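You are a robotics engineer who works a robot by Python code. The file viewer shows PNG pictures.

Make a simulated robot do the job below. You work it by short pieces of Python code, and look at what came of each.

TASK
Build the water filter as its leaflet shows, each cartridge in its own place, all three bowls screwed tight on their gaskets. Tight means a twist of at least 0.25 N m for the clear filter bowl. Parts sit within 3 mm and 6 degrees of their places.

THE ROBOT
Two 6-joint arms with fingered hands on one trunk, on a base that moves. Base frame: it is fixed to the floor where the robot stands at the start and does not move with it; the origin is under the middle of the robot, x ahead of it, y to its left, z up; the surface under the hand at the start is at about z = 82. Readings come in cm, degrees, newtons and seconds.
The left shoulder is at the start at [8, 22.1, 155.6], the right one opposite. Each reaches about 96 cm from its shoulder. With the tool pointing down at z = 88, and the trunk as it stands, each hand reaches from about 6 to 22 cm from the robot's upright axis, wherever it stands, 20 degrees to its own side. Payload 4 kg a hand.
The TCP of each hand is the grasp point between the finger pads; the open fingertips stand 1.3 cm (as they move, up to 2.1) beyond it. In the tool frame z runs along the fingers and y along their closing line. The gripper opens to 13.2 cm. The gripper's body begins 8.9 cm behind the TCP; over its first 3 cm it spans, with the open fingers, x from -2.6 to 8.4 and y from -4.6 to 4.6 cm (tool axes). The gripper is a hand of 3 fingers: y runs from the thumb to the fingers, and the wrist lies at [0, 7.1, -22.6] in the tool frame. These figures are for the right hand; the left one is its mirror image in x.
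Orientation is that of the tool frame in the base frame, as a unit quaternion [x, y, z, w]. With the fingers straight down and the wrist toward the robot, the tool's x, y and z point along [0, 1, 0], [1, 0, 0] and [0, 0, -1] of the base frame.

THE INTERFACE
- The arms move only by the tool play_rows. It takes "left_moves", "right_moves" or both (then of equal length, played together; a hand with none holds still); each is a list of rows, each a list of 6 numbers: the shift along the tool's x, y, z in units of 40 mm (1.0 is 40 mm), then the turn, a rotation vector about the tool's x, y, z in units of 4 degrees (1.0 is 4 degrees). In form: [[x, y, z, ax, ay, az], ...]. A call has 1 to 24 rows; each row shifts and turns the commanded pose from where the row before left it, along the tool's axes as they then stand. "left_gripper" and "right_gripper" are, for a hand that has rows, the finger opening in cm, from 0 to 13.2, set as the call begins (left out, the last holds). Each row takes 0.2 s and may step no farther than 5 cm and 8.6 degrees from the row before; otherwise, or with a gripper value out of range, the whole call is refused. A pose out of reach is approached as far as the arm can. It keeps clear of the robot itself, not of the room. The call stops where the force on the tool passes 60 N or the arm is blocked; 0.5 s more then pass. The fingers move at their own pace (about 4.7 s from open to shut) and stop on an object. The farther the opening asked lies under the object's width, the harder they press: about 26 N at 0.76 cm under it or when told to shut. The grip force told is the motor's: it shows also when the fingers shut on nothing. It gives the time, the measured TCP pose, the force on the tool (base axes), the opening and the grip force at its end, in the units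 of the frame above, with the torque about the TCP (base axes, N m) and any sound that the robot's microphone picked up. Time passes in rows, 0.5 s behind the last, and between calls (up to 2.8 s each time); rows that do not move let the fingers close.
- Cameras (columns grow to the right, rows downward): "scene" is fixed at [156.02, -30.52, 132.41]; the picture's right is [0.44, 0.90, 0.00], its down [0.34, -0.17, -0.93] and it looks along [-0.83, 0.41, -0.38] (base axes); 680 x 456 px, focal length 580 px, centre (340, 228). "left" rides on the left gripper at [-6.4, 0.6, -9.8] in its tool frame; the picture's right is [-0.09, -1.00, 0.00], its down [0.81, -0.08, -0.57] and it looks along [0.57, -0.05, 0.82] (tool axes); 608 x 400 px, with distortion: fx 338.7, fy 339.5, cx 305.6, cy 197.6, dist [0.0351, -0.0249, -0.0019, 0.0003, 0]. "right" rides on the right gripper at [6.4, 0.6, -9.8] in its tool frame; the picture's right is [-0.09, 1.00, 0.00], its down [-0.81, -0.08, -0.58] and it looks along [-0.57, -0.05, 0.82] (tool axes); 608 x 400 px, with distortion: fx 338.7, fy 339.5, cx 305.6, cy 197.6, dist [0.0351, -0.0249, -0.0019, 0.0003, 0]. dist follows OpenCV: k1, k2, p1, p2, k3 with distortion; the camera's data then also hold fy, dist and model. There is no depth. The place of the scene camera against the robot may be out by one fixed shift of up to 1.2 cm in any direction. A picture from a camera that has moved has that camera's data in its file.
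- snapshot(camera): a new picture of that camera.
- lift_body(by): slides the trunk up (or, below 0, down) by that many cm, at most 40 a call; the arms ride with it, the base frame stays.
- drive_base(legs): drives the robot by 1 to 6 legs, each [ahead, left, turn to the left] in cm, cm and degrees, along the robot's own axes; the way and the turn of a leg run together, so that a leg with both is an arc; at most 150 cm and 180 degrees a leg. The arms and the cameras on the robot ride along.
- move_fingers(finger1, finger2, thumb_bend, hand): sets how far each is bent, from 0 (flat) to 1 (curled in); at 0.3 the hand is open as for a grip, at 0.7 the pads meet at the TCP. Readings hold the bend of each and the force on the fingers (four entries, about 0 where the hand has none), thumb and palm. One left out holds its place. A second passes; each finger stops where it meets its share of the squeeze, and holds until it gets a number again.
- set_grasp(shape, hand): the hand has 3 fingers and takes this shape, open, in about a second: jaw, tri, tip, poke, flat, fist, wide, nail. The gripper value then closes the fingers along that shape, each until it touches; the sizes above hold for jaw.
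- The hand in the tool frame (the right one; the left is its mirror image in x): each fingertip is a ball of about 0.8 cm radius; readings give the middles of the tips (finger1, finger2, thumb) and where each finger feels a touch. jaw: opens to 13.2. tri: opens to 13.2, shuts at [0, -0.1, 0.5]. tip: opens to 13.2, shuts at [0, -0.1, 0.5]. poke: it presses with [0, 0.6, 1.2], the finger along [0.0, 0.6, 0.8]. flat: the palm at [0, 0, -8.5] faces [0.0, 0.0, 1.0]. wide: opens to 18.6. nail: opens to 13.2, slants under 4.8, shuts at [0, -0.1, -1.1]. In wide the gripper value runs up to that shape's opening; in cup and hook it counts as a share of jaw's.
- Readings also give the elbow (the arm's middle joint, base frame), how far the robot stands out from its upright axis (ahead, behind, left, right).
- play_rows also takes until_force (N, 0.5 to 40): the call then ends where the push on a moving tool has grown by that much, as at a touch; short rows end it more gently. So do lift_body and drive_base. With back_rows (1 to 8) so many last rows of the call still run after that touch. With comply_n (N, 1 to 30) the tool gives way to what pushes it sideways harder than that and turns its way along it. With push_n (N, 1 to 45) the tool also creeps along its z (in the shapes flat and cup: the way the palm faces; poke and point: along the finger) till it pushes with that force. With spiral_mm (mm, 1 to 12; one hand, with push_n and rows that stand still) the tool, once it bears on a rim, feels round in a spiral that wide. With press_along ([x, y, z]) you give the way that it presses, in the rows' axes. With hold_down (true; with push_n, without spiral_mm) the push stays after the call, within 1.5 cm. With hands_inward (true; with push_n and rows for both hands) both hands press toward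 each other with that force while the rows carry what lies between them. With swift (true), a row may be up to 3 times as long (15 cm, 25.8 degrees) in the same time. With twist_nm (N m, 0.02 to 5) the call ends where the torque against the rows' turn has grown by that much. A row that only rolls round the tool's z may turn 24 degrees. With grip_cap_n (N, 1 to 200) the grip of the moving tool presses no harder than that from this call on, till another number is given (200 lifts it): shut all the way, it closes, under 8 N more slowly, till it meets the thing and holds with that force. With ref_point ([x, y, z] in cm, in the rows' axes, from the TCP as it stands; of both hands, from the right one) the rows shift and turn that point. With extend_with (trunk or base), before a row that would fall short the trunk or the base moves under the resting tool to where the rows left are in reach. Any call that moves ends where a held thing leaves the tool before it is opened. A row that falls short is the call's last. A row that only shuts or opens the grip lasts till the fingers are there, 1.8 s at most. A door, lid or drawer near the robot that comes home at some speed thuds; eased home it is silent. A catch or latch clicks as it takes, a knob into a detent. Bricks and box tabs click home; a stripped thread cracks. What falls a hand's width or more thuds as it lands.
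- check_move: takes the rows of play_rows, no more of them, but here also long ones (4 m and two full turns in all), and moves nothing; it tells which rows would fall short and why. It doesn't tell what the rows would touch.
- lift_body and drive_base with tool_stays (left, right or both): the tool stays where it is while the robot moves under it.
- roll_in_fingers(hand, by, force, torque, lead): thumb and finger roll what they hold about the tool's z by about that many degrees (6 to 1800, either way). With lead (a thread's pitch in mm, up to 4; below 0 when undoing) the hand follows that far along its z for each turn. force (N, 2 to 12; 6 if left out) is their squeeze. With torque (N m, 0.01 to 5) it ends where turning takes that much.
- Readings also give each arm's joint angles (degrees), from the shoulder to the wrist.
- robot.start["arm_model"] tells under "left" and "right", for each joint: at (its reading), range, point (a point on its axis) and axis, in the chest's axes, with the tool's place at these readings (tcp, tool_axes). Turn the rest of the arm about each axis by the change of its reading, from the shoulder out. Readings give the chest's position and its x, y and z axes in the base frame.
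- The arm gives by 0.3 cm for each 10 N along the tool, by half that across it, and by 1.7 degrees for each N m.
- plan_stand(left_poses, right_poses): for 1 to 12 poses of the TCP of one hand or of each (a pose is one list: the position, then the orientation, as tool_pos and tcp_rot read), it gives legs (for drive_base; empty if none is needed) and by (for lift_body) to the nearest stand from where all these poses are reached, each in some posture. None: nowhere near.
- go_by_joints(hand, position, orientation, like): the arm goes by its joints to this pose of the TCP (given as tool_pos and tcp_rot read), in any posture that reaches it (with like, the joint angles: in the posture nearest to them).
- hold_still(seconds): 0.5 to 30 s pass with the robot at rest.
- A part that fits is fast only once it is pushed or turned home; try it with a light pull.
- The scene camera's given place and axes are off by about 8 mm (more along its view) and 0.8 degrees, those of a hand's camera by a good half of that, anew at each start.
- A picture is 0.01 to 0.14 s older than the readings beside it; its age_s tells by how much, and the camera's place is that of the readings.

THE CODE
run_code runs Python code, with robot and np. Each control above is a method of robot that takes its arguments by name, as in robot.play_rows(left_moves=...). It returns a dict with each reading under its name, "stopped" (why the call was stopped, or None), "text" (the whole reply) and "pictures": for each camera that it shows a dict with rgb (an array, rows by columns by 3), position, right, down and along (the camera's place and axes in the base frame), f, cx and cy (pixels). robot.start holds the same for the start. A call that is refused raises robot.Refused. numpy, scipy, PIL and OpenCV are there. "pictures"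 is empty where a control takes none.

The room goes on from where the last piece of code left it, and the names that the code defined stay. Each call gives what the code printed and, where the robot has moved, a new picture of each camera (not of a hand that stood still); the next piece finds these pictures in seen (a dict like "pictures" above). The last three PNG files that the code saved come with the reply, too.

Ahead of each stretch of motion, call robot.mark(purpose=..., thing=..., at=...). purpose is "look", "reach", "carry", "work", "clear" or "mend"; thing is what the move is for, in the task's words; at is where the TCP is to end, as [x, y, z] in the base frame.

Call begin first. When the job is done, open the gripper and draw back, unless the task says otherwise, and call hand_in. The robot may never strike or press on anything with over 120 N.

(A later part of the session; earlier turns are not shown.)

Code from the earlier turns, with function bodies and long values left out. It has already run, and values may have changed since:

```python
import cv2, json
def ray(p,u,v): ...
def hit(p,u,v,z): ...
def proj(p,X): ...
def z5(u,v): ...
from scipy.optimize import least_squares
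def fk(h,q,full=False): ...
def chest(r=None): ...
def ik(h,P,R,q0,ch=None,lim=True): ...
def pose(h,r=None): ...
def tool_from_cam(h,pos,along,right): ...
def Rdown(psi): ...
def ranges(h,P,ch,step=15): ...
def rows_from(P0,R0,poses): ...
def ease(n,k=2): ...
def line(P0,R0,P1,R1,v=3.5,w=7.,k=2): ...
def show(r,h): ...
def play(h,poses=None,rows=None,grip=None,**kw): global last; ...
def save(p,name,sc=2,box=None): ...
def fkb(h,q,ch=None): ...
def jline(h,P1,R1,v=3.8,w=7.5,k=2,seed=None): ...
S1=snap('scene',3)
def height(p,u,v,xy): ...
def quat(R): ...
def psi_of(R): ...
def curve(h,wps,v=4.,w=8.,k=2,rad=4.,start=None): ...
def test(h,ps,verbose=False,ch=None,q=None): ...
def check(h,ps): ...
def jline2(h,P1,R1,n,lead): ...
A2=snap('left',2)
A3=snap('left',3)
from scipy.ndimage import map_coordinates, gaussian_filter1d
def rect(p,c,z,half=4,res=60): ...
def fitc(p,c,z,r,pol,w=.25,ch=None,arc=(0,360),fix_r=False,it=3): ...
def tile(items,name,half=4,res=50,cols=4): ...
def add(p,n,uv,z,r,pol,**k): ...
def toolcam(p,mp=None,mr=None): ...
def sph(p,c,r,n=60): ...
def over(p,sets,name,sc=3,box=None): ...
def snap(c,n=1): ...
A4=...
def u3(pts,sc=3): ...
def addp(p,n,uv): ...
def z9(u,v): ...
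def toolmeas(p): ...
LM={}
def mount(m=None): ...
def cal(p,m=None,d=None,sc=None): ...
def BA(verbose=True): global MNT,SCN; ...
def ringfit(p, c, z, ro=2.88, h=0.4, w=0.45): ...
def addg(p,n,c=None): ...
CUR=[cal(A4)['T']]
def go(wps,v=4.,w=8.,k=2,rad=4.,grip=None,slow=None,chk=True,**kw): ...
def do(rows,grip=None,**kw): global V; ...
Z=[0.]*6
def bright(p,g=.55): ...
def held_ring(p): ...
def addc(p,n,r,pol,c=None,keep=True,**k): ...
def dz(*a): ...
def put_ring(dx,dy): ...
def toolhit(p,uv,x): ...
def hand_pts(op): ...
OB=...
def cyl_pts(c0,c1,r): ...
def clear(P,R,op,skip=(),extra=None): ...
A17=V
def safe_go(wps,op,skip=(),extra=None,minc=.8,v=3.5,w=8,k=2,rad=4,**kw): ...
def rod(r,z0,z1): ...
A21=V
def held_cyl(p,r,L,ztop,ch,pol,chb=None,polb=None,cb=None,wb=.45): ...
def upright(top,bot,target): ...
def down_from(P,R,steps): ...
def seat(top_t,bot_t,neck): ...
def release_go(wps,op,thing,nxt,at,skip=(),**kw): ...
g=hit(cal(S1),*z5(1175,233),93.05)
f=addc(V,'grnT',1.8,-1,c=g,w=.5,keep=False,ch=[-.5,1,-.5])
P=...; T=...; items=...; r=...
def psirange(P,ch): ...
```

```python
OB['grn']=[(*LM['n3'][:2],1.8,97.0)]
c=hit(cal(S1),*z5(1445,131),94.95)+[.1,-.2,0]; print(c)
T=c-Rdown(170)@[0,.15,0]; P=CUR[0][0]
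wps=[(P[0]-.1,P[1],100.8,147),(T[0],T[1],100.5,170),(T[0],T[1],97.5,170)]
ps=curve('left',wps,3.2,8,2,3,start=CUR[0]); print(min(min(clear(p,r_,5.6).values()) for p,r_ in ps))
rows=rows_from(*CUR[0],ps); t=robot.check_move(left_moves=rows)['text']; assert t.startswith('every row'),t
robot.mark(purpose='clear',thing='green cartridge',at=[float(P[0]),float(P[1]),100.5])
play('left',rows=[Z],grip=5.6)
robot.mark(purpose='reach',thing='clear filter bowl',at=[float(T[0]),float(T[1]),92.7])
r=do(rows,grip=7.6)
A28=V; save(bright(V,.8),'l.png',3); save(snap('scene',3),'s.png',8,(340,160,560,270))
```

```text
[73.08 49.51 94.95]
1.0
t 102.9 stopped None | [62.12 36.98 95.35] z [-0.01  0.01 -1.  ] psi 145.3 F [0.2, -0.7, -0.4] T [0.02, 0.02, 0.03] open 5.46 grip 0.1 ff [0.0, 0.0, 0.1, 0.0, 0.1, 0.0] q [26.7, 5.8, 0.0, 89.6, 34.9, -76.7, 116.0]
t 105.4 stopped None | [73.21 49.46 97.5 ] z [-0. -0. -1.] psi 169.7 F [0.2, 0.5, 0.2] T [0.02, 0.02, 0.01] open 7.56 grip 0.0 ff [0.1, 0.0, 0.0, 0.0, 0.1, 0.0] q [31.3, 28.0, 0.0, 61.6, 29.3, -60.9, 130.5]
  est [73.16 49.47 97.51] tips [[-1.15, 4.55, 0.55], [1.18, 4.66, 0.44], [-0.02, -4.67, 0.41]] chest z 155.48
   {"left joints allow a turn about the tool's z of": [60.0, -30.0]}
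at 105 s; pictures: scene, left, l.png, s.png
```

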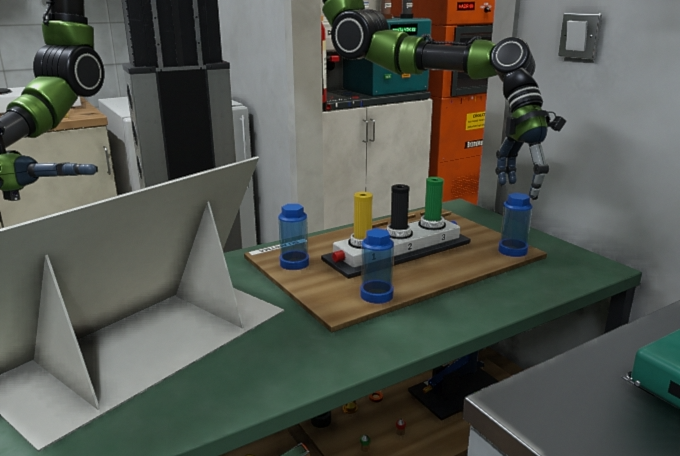

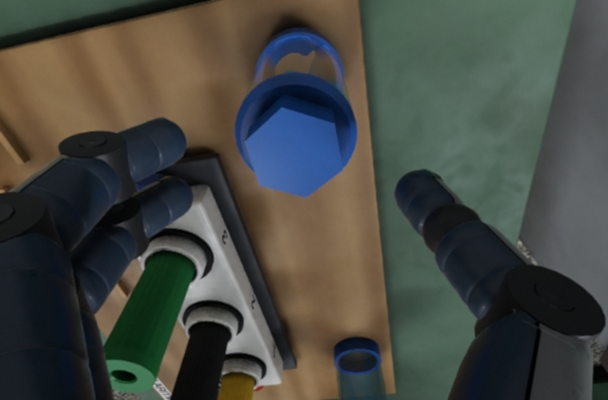

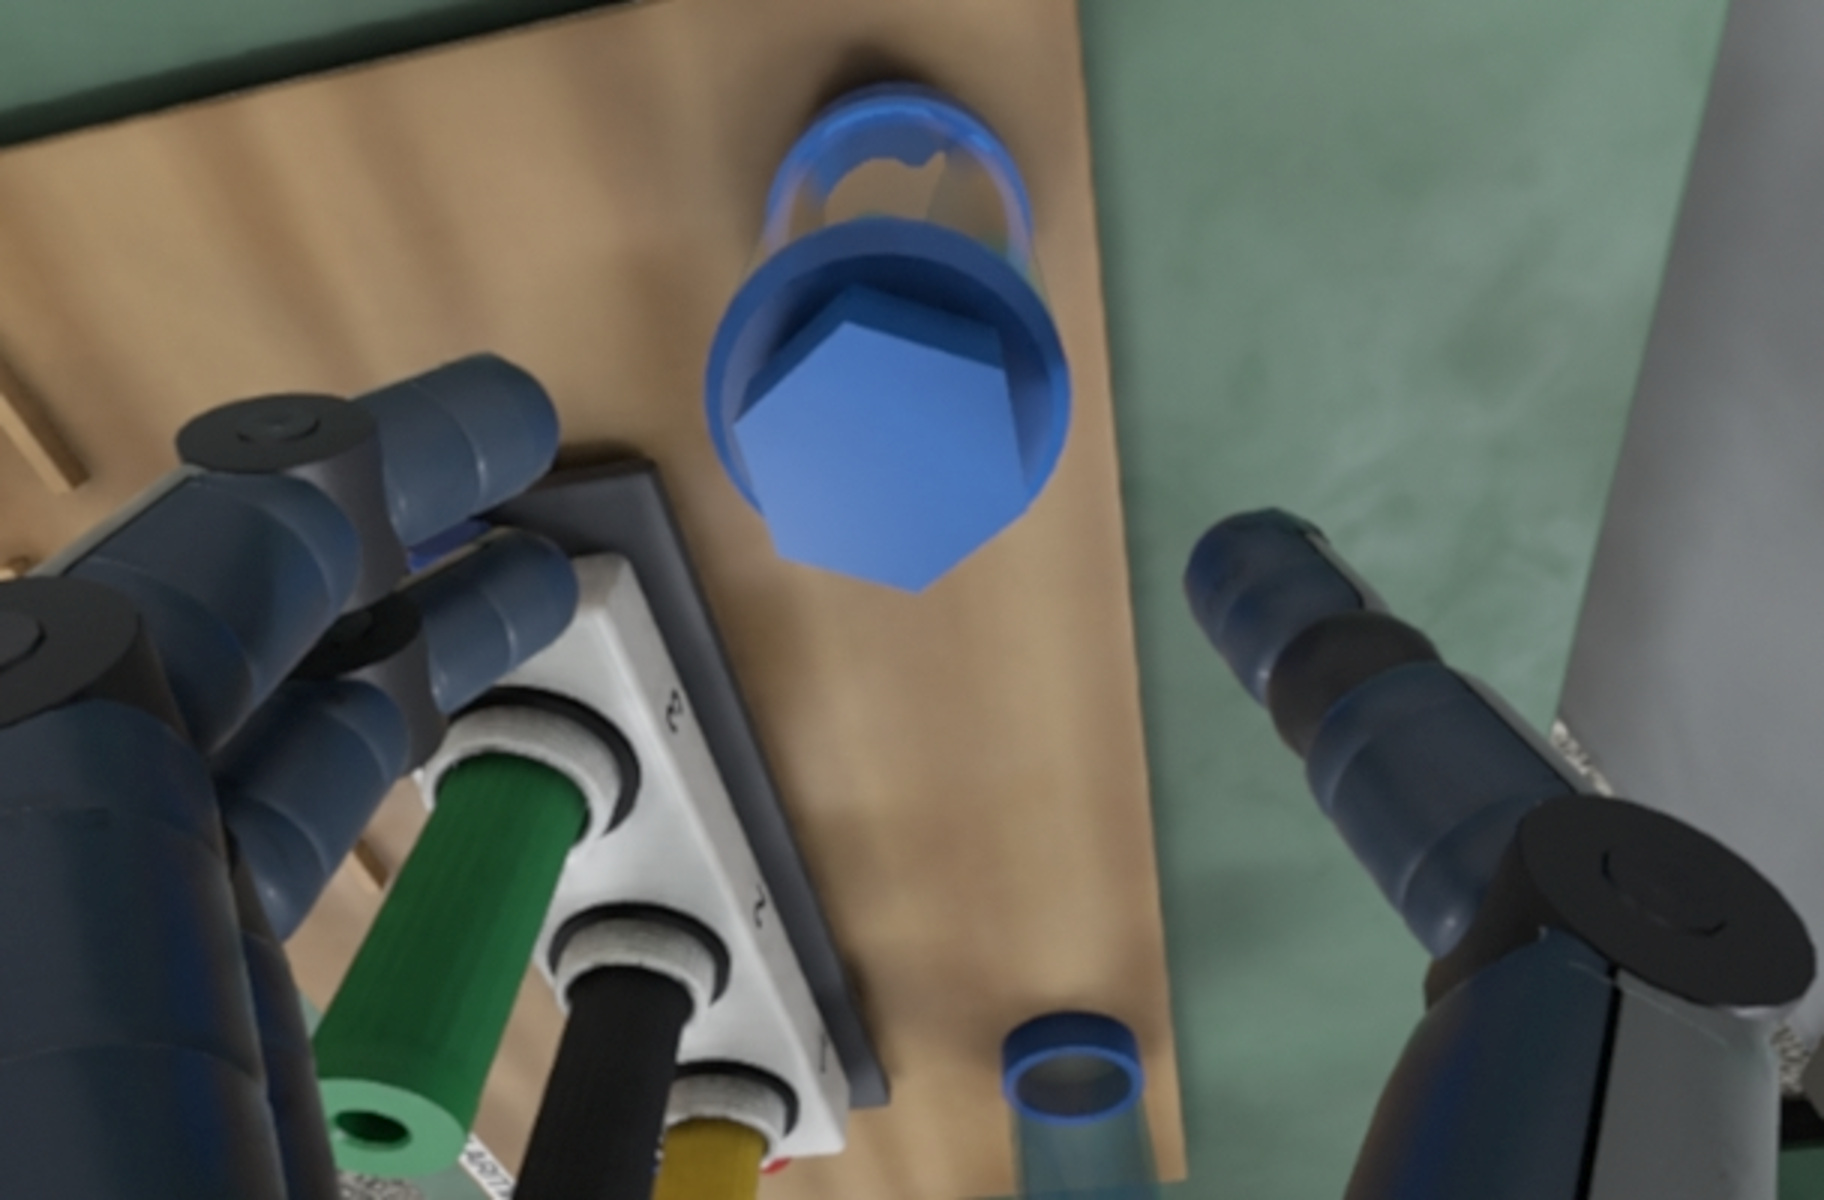

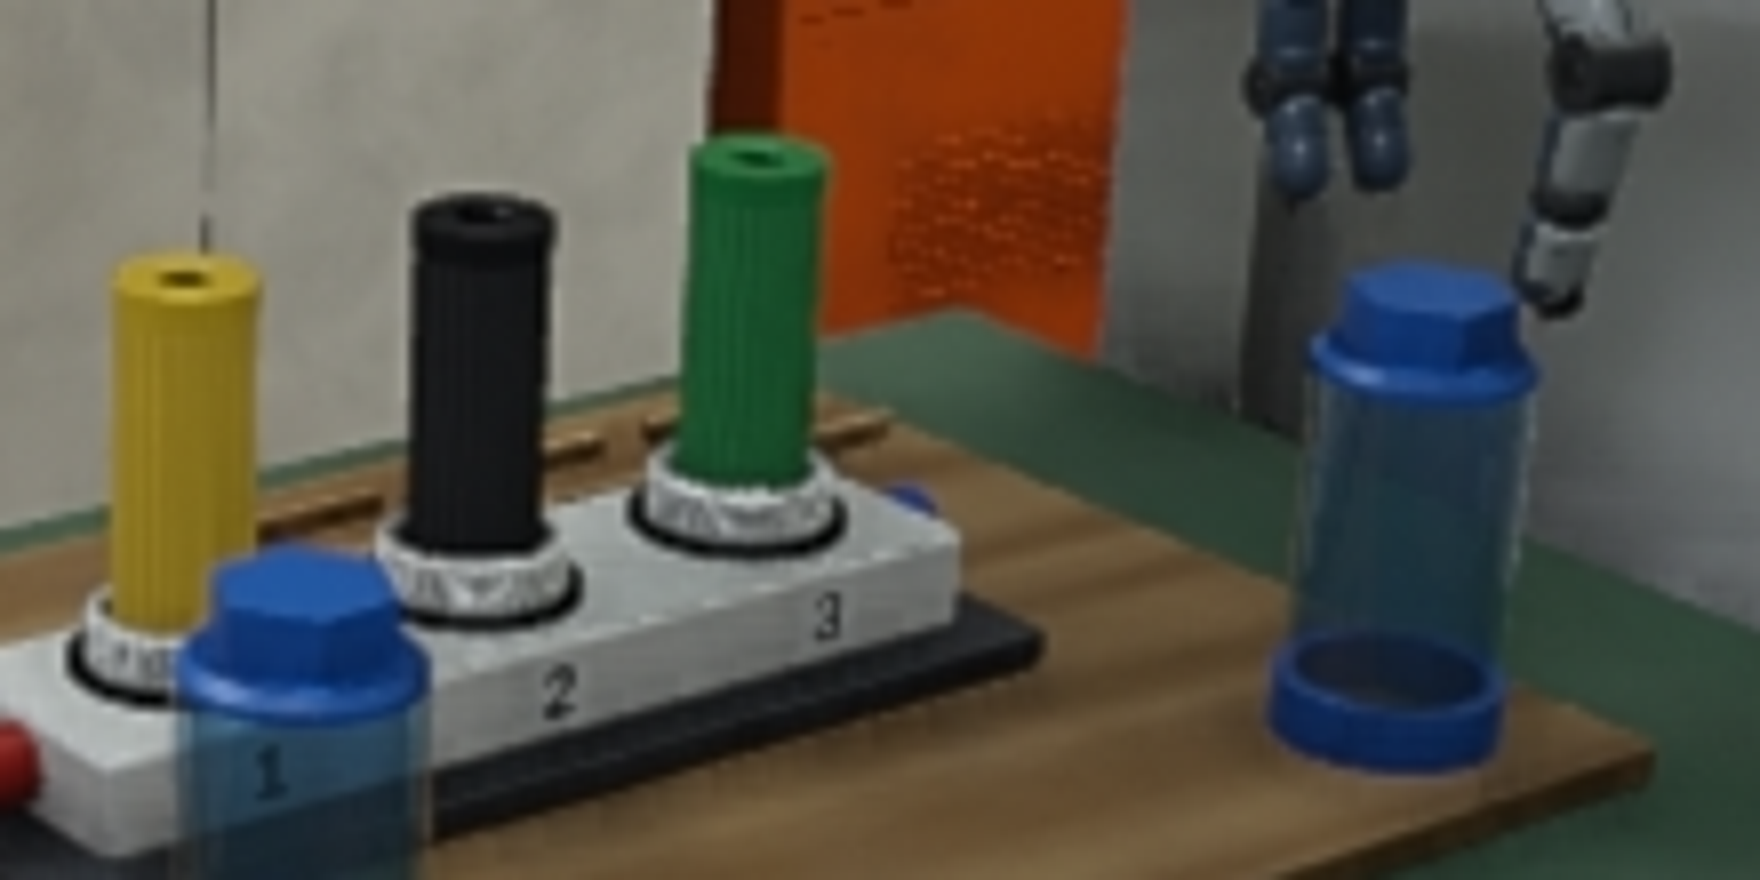

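```python
c=cal(A28)
H=np.array([hit(c,*uv,94.97) for uv in u3([(846,321),(1003,368),(1029,507),(917,593),(777,556),(734,427)])]); m=H.mean(0)
print(m,np.linalg.norm(H-m,axis=1),np.degrees(np.arctan2(*(H-m)[:,1::-1].T))%60)
BL=[-.8,-.2,1]
items=[]
for z_ in (92.7,93.,93.3): addc(A28,'rim',2.75,-1,c=np.r_[m[:2],z_],keep=False,ch=BL,arc=(-15,175),w=.4)
addc(A28,'foot',2.8,-1,c=np.r_[m[:2],83.2],keep=False,ch=BL,arc=(10,150),fix_r=True)
def bowl_pts(xy,z0):
    return np.vstack([cyl_pts([*xy,z0],[*xy,z0+1.5],2.8),cyl_pts([*xy,z0+9.8],[*xy,z0+10.2],2.7),cyl_pts([*xy,z0+10.3],[*xy,z0+11.8],2.1)[40:]])
over(bright(A28,.7),[proj(c,bowl_pts(m[:2],83.17))],'l.png',6,(210,10,380,210))
over(bright(A21,.7),[proj(cal(A21),bowl_pts(LM['AT'][:2],83.17))],'r.png',8,(265,240,380,365))
```

```text
[73.09 49.48 94.97] [2.12 2.13 2.12 2.14 2.15 2.1 ] [37.18 38.1  38.43 37.25 37.22 38.1 ]
rim [73.08 49.35 92.7 ] r 2.839 res 0.011
rim [73.1  49.49 93.  ] r 2.781 res 0.012
rim [73.12 49.63 93.3 ] r 2.724 res 0.011
foot [73.27 49.31 83.2 ] r 2.800 res 0.023
at 105 s; pictures: l.png, r.png
```

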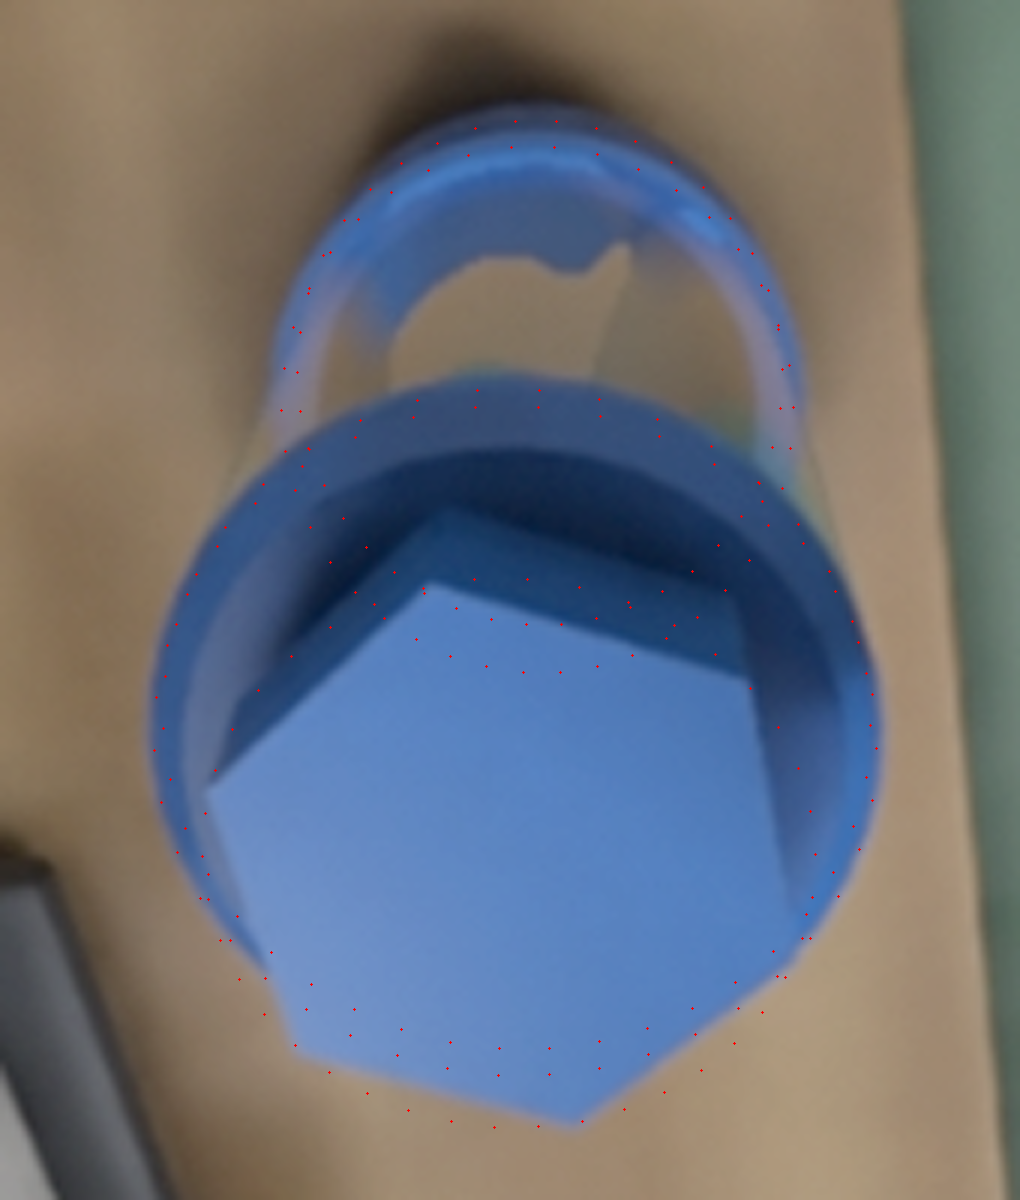

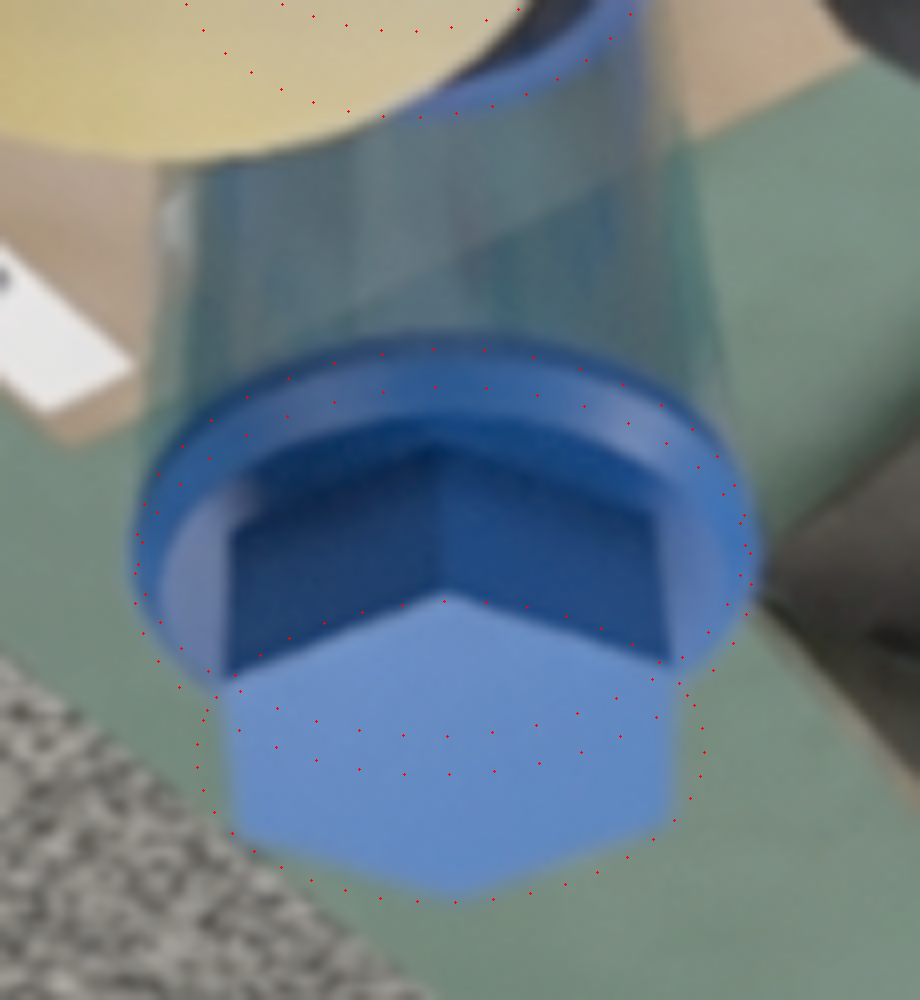

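```python
T=np.array([73.11,49.48,0])-Rdown(170)@[0,.18,0]
r=go([(T[0],T[1],92.7,170)],v=1.4,k=1); A29=V
items=[]; f=addc(V,'rim',2.78,-1,c=np.r_[m[:2],93.0],keep=False,ch=BL,arc=(15,145),w=.3,fix_r=True); t=CUR[0][1].T@(f['c']-CUR[0][0]); print(t)
if abs(t[0])<.3 and abs(t[1]-.18)<.3:
    r=do([Z],grip=4.0,grip_cap_n=20); A30=V
save(np.hstack([bright(A29,.7)['rgb'][40:340,170:420],bright(V,.7)['rgb'][40:340,170:420]]),'l.png',3.5)
```

```text
t 106.8 stopped None | [73.27 49.54 92.6 ] z [-0.  0. -1.] psi 170.2 F [0.3, 0.0, -1.1] T [0.02, -0.02, 0.0] open 7.56 grip 0.0 ff [0.0, 0.0, 0.0, 0.0, 0.1, 0.1] q [31.2, 30.2, 0.0, 49.8, 32.3, -52.4, 125.2]
  est [73.21 49.54 92.64] tips [[-1.15, 4.55, 0.55], [1.18, 4.66, 0.44], [-0.02, -4.67, 0.41]] chest z 155.48
   {"left joints allow a turn about the tool's z of": [40.0, -30.0]}
rim [73.09 49.56 93.  ] r 2.780 res 0.018
[-0.    0.12 -0.36]
t 107.9 stopped None | [73.25 49.53 92.55] z [-0.  0. -1.] psi 170.2 F [0.1, 0.2, 0.4] T [0.04, 0.05, 0.03] open 4.82 grip 20.2 ff [9.6, 9.4, 0.0, 0.1, 18.5, 0.0] q [31.2, 30.2, 0.0, 49.8, 32.3, -52.3, 125.2]
  est [73.19 49.53 92.59] tips [[-1.25, 3.27, 0.62], [1.18, 3.26, 0.6], [-0.01, -3.05, 0.34]] chest z 155.48
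   {'left_mean force': [0.05, -0.13, -0.01], 'left_touch': [[-0.93, 2.85, 0.52], [0.96, 2.7, 0.45], [-0.11, -2.44, 0.33]], 'right_mean force': [-0.06, 0.15, 0.24], "left joints allow a turn about the tool's z of": [40.0, -30.0]}
at 108 s; pictures: scene, left, l.png
```

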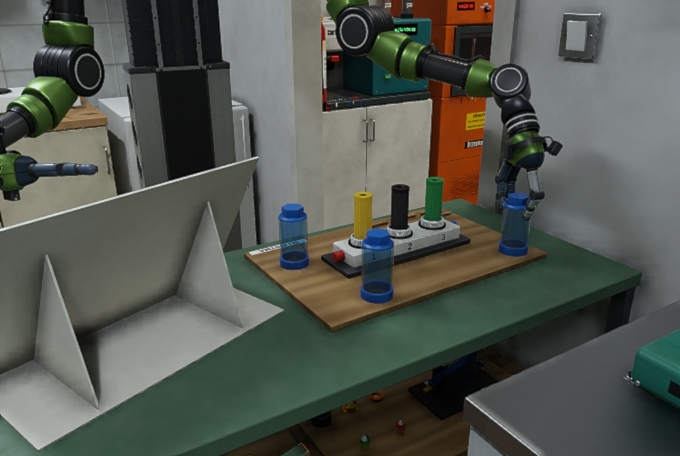

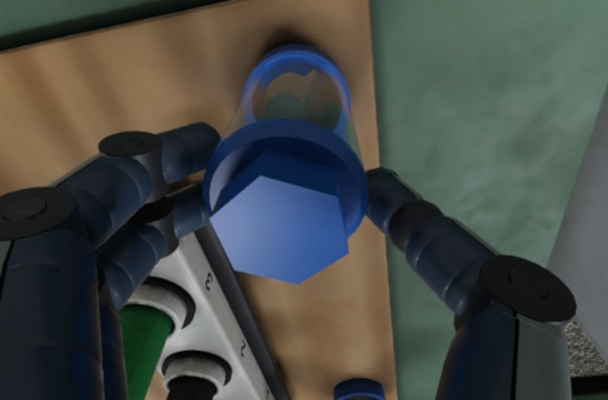

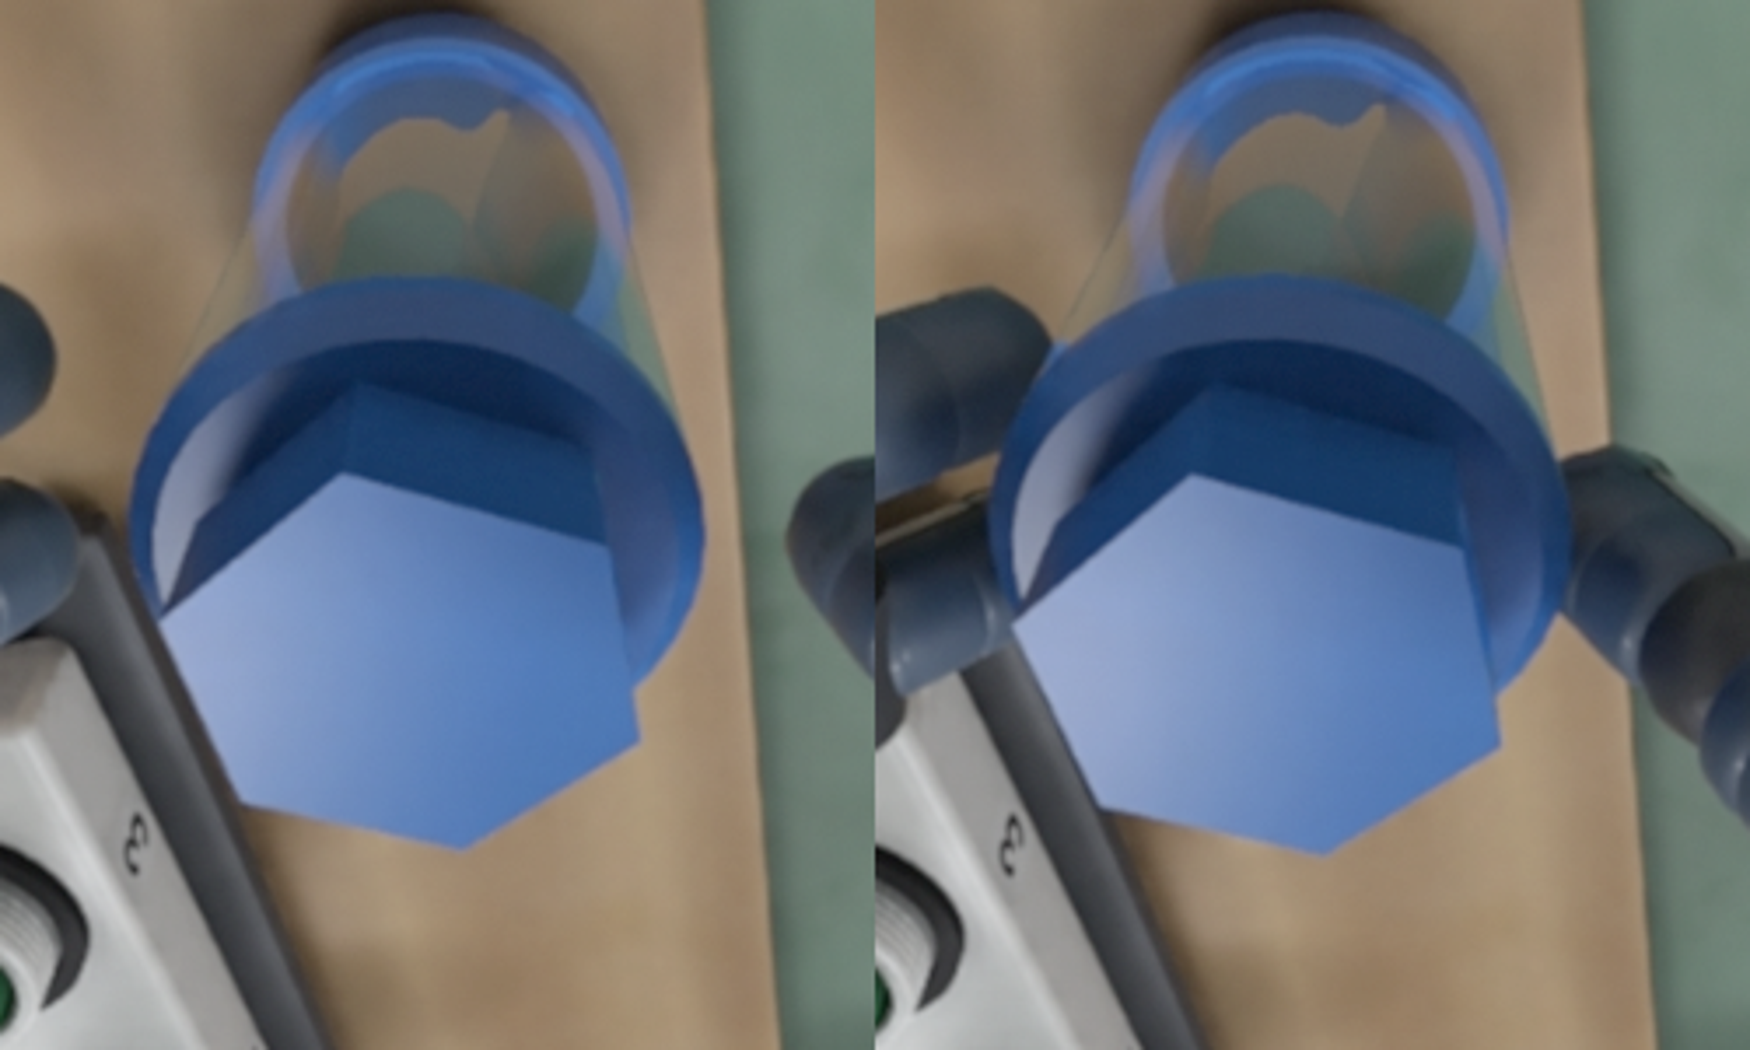

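```python
def hexfit(c,X,R0=2.125,phi=None):
    img=c['rgb'].astype(float); z=X[2]
    def samp(x,w,n):
        a=np.radians(x[3]+30+60*np.arange(6)); N=np.stack([np.cos(a),np.sin(a)],1); Tn=np.stack([-N[:,1],N[:,0]],1)
        t=np.linspace(-.4,.4,9)*x[2]; d=np.linspace(-w,w,n)
        B=(x[:2]+N[:,None]*x[2]*.866+Tn[:,None]*t[None,:,None]).reshape(-1,2); NN=np.repeat(N,9,0)
        pts=B[:,None]+NN[:,None]*d[None,:,None]; uv=proj(c,np.c_[pts.reshape(-1,2),np.full(pts.size//2,z)]).astype(np.float32)
        I=cv2.remap(img,uv[:,0].reshape(54,n),uv[:,1].reshape(54,n),cv2.INTER_CUBIC)
        G=np.linalg.norm(gaussian_filter1d(I,1.5,axis=1,order=1,mode='nearest'),axis=2); return pts,G
    def run(x):
        for w in(.3,.2,.12,.08):
            pts,G=samp(x,w,41); E=pts[np.arange(54),G.argmax(1)]
            def f(y):
                a=np.repeat(np.radians(y[3]+30+60*np.arange(6)),9); return (E[:,0]-y[0])*np.cos(a)+(E[:,1]-y[1])*np.sin(a)-y[2]*.866
            o=least_squares(f,x,loss='cauchy',f_scale=.02); x=o.x
        return np.mean(np.minimum(abs(o.fun),.05))+.05*max(0,abs(x[2]-R0)-.2),x
    e,x=min((run(np.array([X[0],X[1],R0,ph],float)) for ph in ([phi] if phi is not None else range(0,60,10))),key=lambda t:t[0])
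    o=c['position']; return o+(np.r_[x[:2],z]-o)*R0/x[2],x[3]%60,e
def held_bowl(p,ztop=-2.35,rf=2.88,show=True):
    c=cal(p); P,R=c['T']; top,phi,e=hexfit(c,P+R@[0,.2,ztop])
    B=top+R@[0,0,11.8]; o=c['position']; a=np.degrees(np.arctan2(o[1]-B[1],o[0]-B[0]))
    g=fitc(c,B,B[2],rf,-1,w=.45,ch=BL,arc=(a-62,a+62),fix_r=True,it=4); items.append((bright(c,.7),[g]))
    print('top',top,R.T@(top-P),'phi %.1f e %.3f'%(phi,e),'foot',g['c'],R.T@(g['c']-P),'lean',np.degrees((top-g['c'])[:2]/11.8),'res %.3f'%g['res']); return top,g['c'],phi
items=[]; held_bowl(A28,2.5); held_bowl(A29); held_bowl(A30)
n=LM['n3']; T=n-Rdown(184)@[0,.15,0]; P=CUR[0][0]
robot.mark(purpose='carry',thing='clear filter bowl',at=[float(T[0]),float(T[1]),97.8])
r=safe_go([(P[0]-2,P[1]-2,108.5,174),(T[0],T[1],108.6,184),(T[0],T[1],107.3,184)],4.9,skip=('C',),extra=rod(2.9,0,9.45),minc=.5,v=3,rad=5)
A31=V; top,bot,phi=held_bowl(V); addc(V,'gk3',2.89,1,c=np.r_[LM['n3'][:2],87.0],arc=(50,140),keep=False,fix_r=True)
tile(items,'t.png',cols=5,res=40); save(snap('scene',3),'s.png',7,(380,90,490,240))
```

```text
top [73.09 49.49 95.02] [-0.01  0.07  2.5 ] phi 37.8 e 0.009 foot [73.2  49.26 83.22] [ 0.18 -0.11 14.3 ] lean [-0.56  1.14] res 0.017
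top [73.05 49.54 95.  ] [ 0.02  0.16 -2.36] phi 37.7 e 0.008 foot [73.09 49.3  83.2 ] [0.27 0.06 9.44] lean [-0.18  1.21] res 0.024
top [72.9  49.56 95.02] [ 0.01  0.3  -2.43] phi 37.6 e 0.010 foot [73.01 49.34 83.22] [0.22 0.13 9.37] lean [-0.54  1.06] res 0.025
least room {'grn': 0.9, 'blk': 4.3, 'n3': 8.8, 'n2': 9.7}
t 110.7 stopped None | [ 62.2   36.98 107.45] z [ 0. -0. -1.] psi -176.0 F [0.1, -0.7, -0.3] T [0.05, -0.03, 0.03] open 4.82 grip 19.9 ff [10.0, 10.1, 0.0, 0.1, 19.7, 0.0] q [21.9, 3.9, 0.0, 112.2, 11.9, -77.6, 163.6]
  est [ 62.2   37.02 107.44] tips [[-1.25, 3.27, 0.62], [1.18, 3.26, 0.6], [-0.01, -3.05, 0.34]] chest z 155.58
   {'left_touch': [[-0.96, 2.78, 0.56], [1.03, 2.71, 0.49], [-0.08, -2.51, 0.22]], "left joints allow a turn about the tool's z of": [80.0, 0.0]}
top [ 61.9   36.98 109.86] [ 0.02  0.29 -2.42] phi 51.8 e 0.014 foot [62.22 36.78 98.06] [0.22 0.02 9.38] lean [-1.54  0.98] res 0.020
gk3 [62.01 37.03 87.  ] r 2.890 res 0.002
at 111 s; pictures: scene, left, t.png, s.png
```

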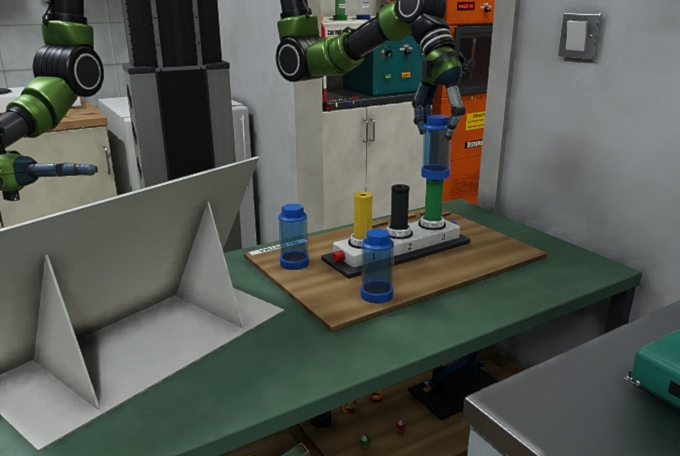

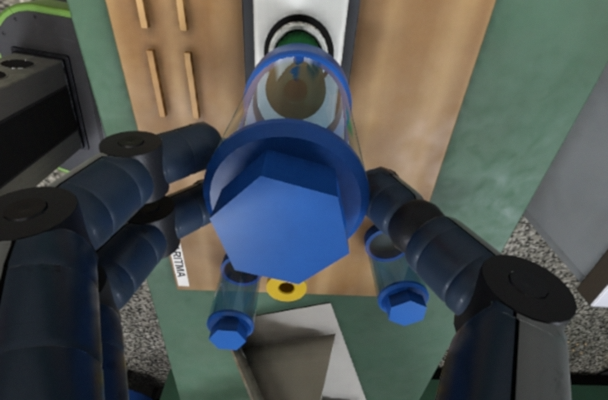

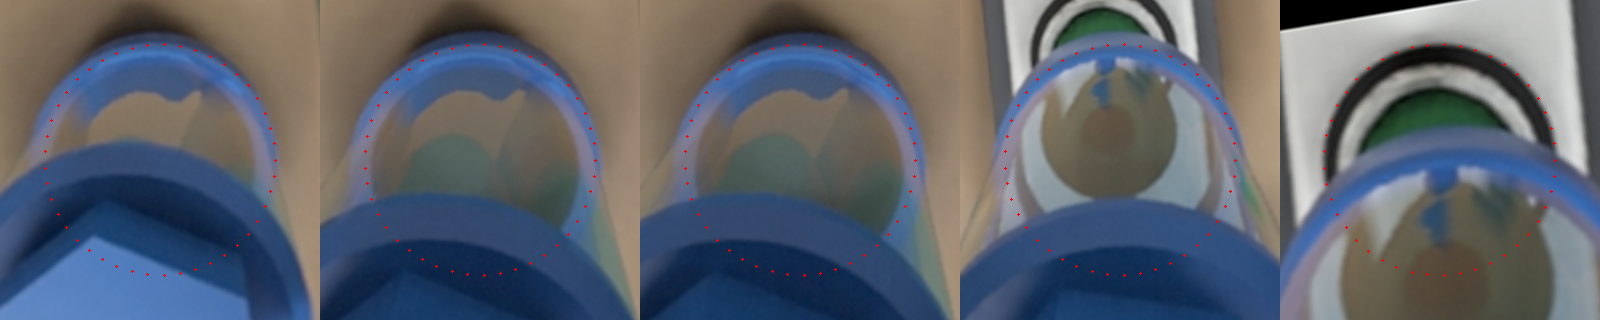

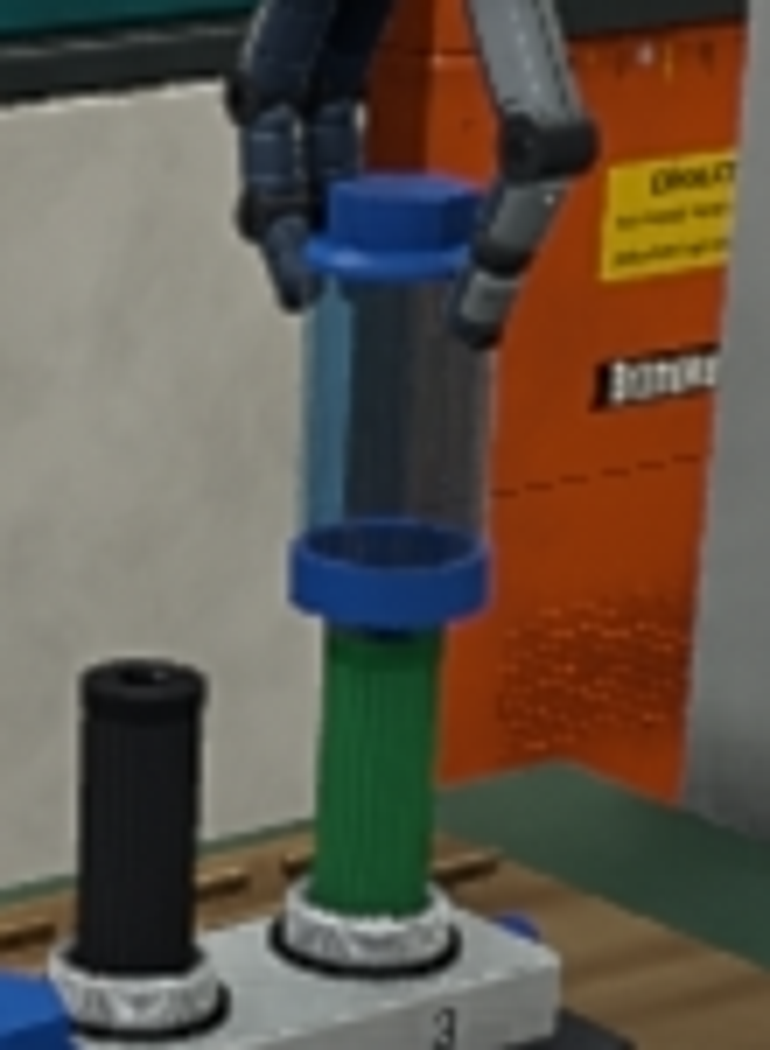

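```python
def bowl_down(top_t,foot_t,neck,zf=89.2):
    P,R=CUR[0]
    P1,R1=upright(P+R@top_t,P+R@foot_t,[*neck,97.4])
    ps=line(*CUR[0],P1,R1,v=.4,w=1,k=0)+down_from(P1,R1,[.5,.6])
    ps+=line(*ps[-1],P1-[0,0,97.4-zf],R1,v=1.2,k=1)
    return do(rows_from(*CUR[0],ps))
r=bowl_down([.02,.29,-2.4],[-.02,.17,9.4],[61.95,37.15]); A32=V
items=[]; top,bot,phi=held_bowl(V); addc(V,'gk3',2.89,1,c=np.r_[LM['n3'][:2],87.0],arc=(50,140),keep=False,fix_r=True)
print(LM['n3'])
tile(items,'t.png',res=90); save(snap('scene',3),'s.png',9,(390,140,480,240))
```

```text
t 113.4 stopped None | [62.09 37.17 98.5 ] z [-0.01 -0.01 -1.  ] psi -176.0 F [0.6, 0.8, -2.1] T [0.0, 0.0, -0.03] open 4.75 grip 20.1 ff [9.8, 9.7, 0.0, 0.0, 19.0, 0.1] q [22.2, 1.6, 0.0, 99.8, 13.0, -64.0, 160.2]
  est [62.14 37.19 98.48] tips [[-1.2, 3.13, 0.44], [1.18, 3.26, 0.6], [0.04, -3.19, 0.39]] chest z 155.58
   {'left_touch': [[-0.94, 2.79, 0.46], [1.02, 2.71, 0.55], [-0.13, -2.67, 0.37]], "left joints allow a turn about the tool's z of": [90.0, -10.0]}
top [ 61.95  37.17 100.91] [ 0.02  0.22 -2.43] phi 51.7 e 0.008 foot [62.17 36.87 89.11] [ 0.28 -0.11  9.37] lean [-1.04  1.49] res 0.035
gk3 [61.95 37.04 87.  ] r 2.890 res 0.007
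[61.95 37.13 88.63]
at 113 s; pictures: scene, left, t.png, s.png
```

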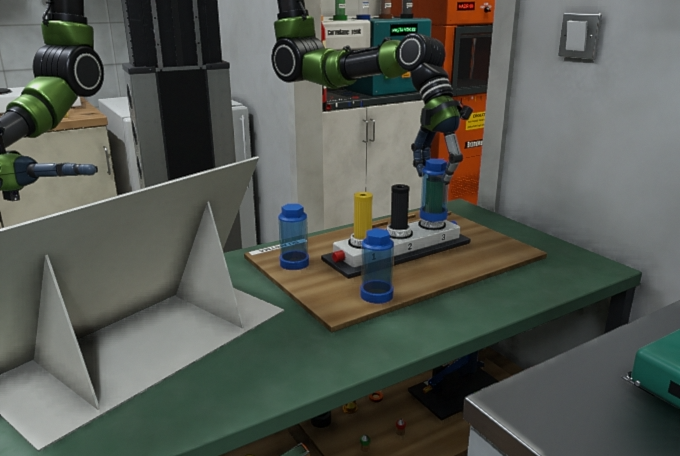

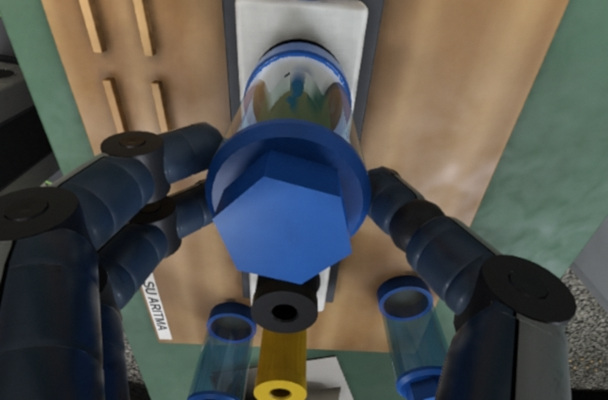

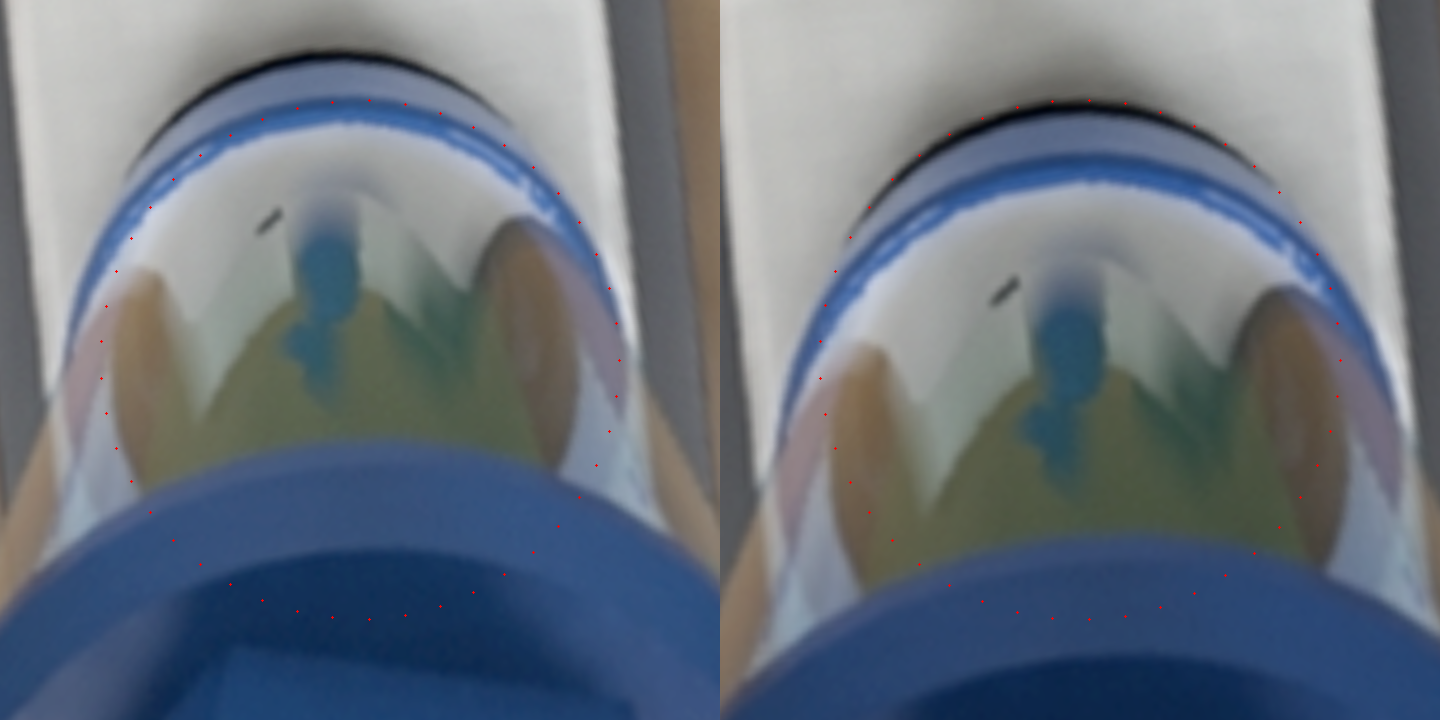

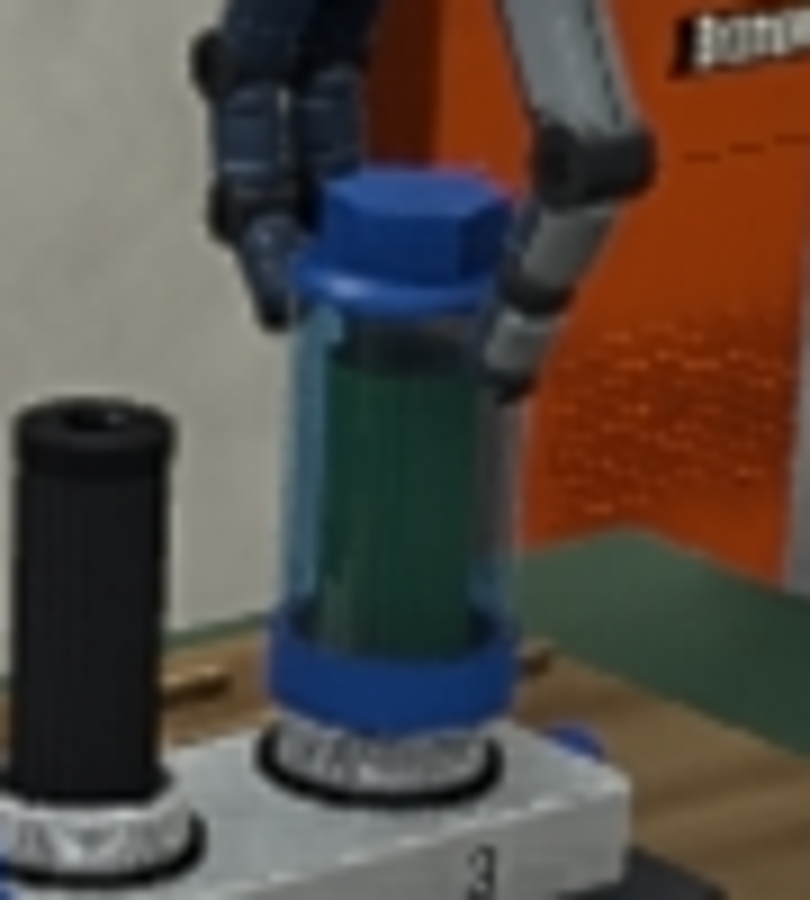

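```python
def footfit(c,B,rf,fix=True,half=70):
    im=c['rgb'].astype(float); b=np.clip(im[...,2]-im[...,0],0,30); q=dict(c,rgb=np.repeat(b[...,None],3,2))
    o=c['position']; a=np.degrees(np.arctan2(o[1]-B[1],o[0]-B[0]))
    return fitc(q,B,B[2],rf,-1,w=.4,arc=(a-half,a+half),fix_r=fix,it=4)
def held_bowl(p,ztop=-2.35,rf=3.1,fix=True):
    c=cal(p); P,R=c['T']; top,phi,e=hexfit(c,P+R@[0,.2,ztop])
    g=footfit(c,top+R@[0,0,11.8],rf,fix); items.append((bright(c,.7),[g]))
    print('top',top,R.T@(top-P),'phi %.1f e %.3f'%(phi,e),'foot',g['c'],R.T@(g['c']-P),'r %.2f'%g['r'],'lean',np.degrees((top-g['c'])[:2]/11.8),'res %.3f'%g['res']); return top,g['c'],phi
items=[]
for fx in(False,True):
    held_bowl(A28,2.5,fix=fx)
    for p in(A29,A31,A32): held_bowl(p,fix=fx)
tile(items,'t.png')
for p,n_,c_ in((A4,'B',[77.05,15.45]),(A3,'B',[77.05,15.45]),(A17,'A',[58.5,7.3]),(A2,'A',[58.5,7.3])):
    g=footfit(cal(p),np.r_[c_,83.2],2.9,False); print(n_,g['c'],g['r'],g['res'])
```

```text
top [73.09 49.49 95.02] [-0.01  0.07  2.5 ] phi 37.8 e 0.009 foot [73.06 49.27 83.22] [ 0.19  0.04 14.3 ] r 3.05 lean [0.16 1.07] res 0.012
top [73.05 49.54 95.  ] [ 0.02  0.16 -2.36] phi 37.7 e 0.008 foot [73.03 49.73 83.2 ] [-0.15  0.2   9.44] r 2.77 lean [ 0.13 -0.9 ] res 0.013
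top [ 61.9   36.98 109.86] [ 0.02  0.29 -2.42] phi 51.8 e 0.014 foot [62.15 37.24 98.06] [-0.25  0.05  9.38] r 2.78 lean [-1.23 -1.28] res 0.020
top [ 61.95  37.17 100.91] [ 0.02  0.22 -2.43] phi 51.7 e 0.008 foot [61.97 37.36 89.11] [-0.23  0.06  9.37] r 2.83 lean [-0.06 -0.93] res 0.010
top [73.09 49.49 95.02] [-0.01  0.07  2.5 ] phi 37.8 e 0.009 foot [73.04 49.2  83.22] [ 0.27  0.04 14.3 ] r 3.10 lean [0.22 1.43] res 0.018
top [73.05 49.54 95.  ] [ 0.02  0.16 -2.36] phi 37.7 e 0.008 foot [73.   49.22 83.2 ] [0.36 0.13 9.44] r 3.10 lean [0.25 1.59] res 0.031
top [ 61.9   36.98 109.86] [ 0.02  0.29 -2.42] phi 51.8 e 0.014 foot [62.09 36.88 98.06] [0.11 0.14 9.38] r 3.10 lean [-0.92  0.49] res 0.038
top [ 61.95  37.17 100.91] [ 0.02  0.22 -2.43] phi 51.7 e 0.008 foot [62.   37.06 89.11] [0.08 0.05 9.37] r 3.10 lean [-0.21  0.56] res 0.024
B [77.01 15.5  83.2 ] 2.5996035342426658 0.004913466353035023
B [77.09 15.21 83.2 ] 2.818059204411609 0.017311075174923446
A [58.54  7.3  83.2 ] 2.8667790484670594 0.018592032071007524
A [58.53  7.32 83.2 ] 2.7917261002372267 0.014575366064909279
at 113 s; pictures: t.png
```

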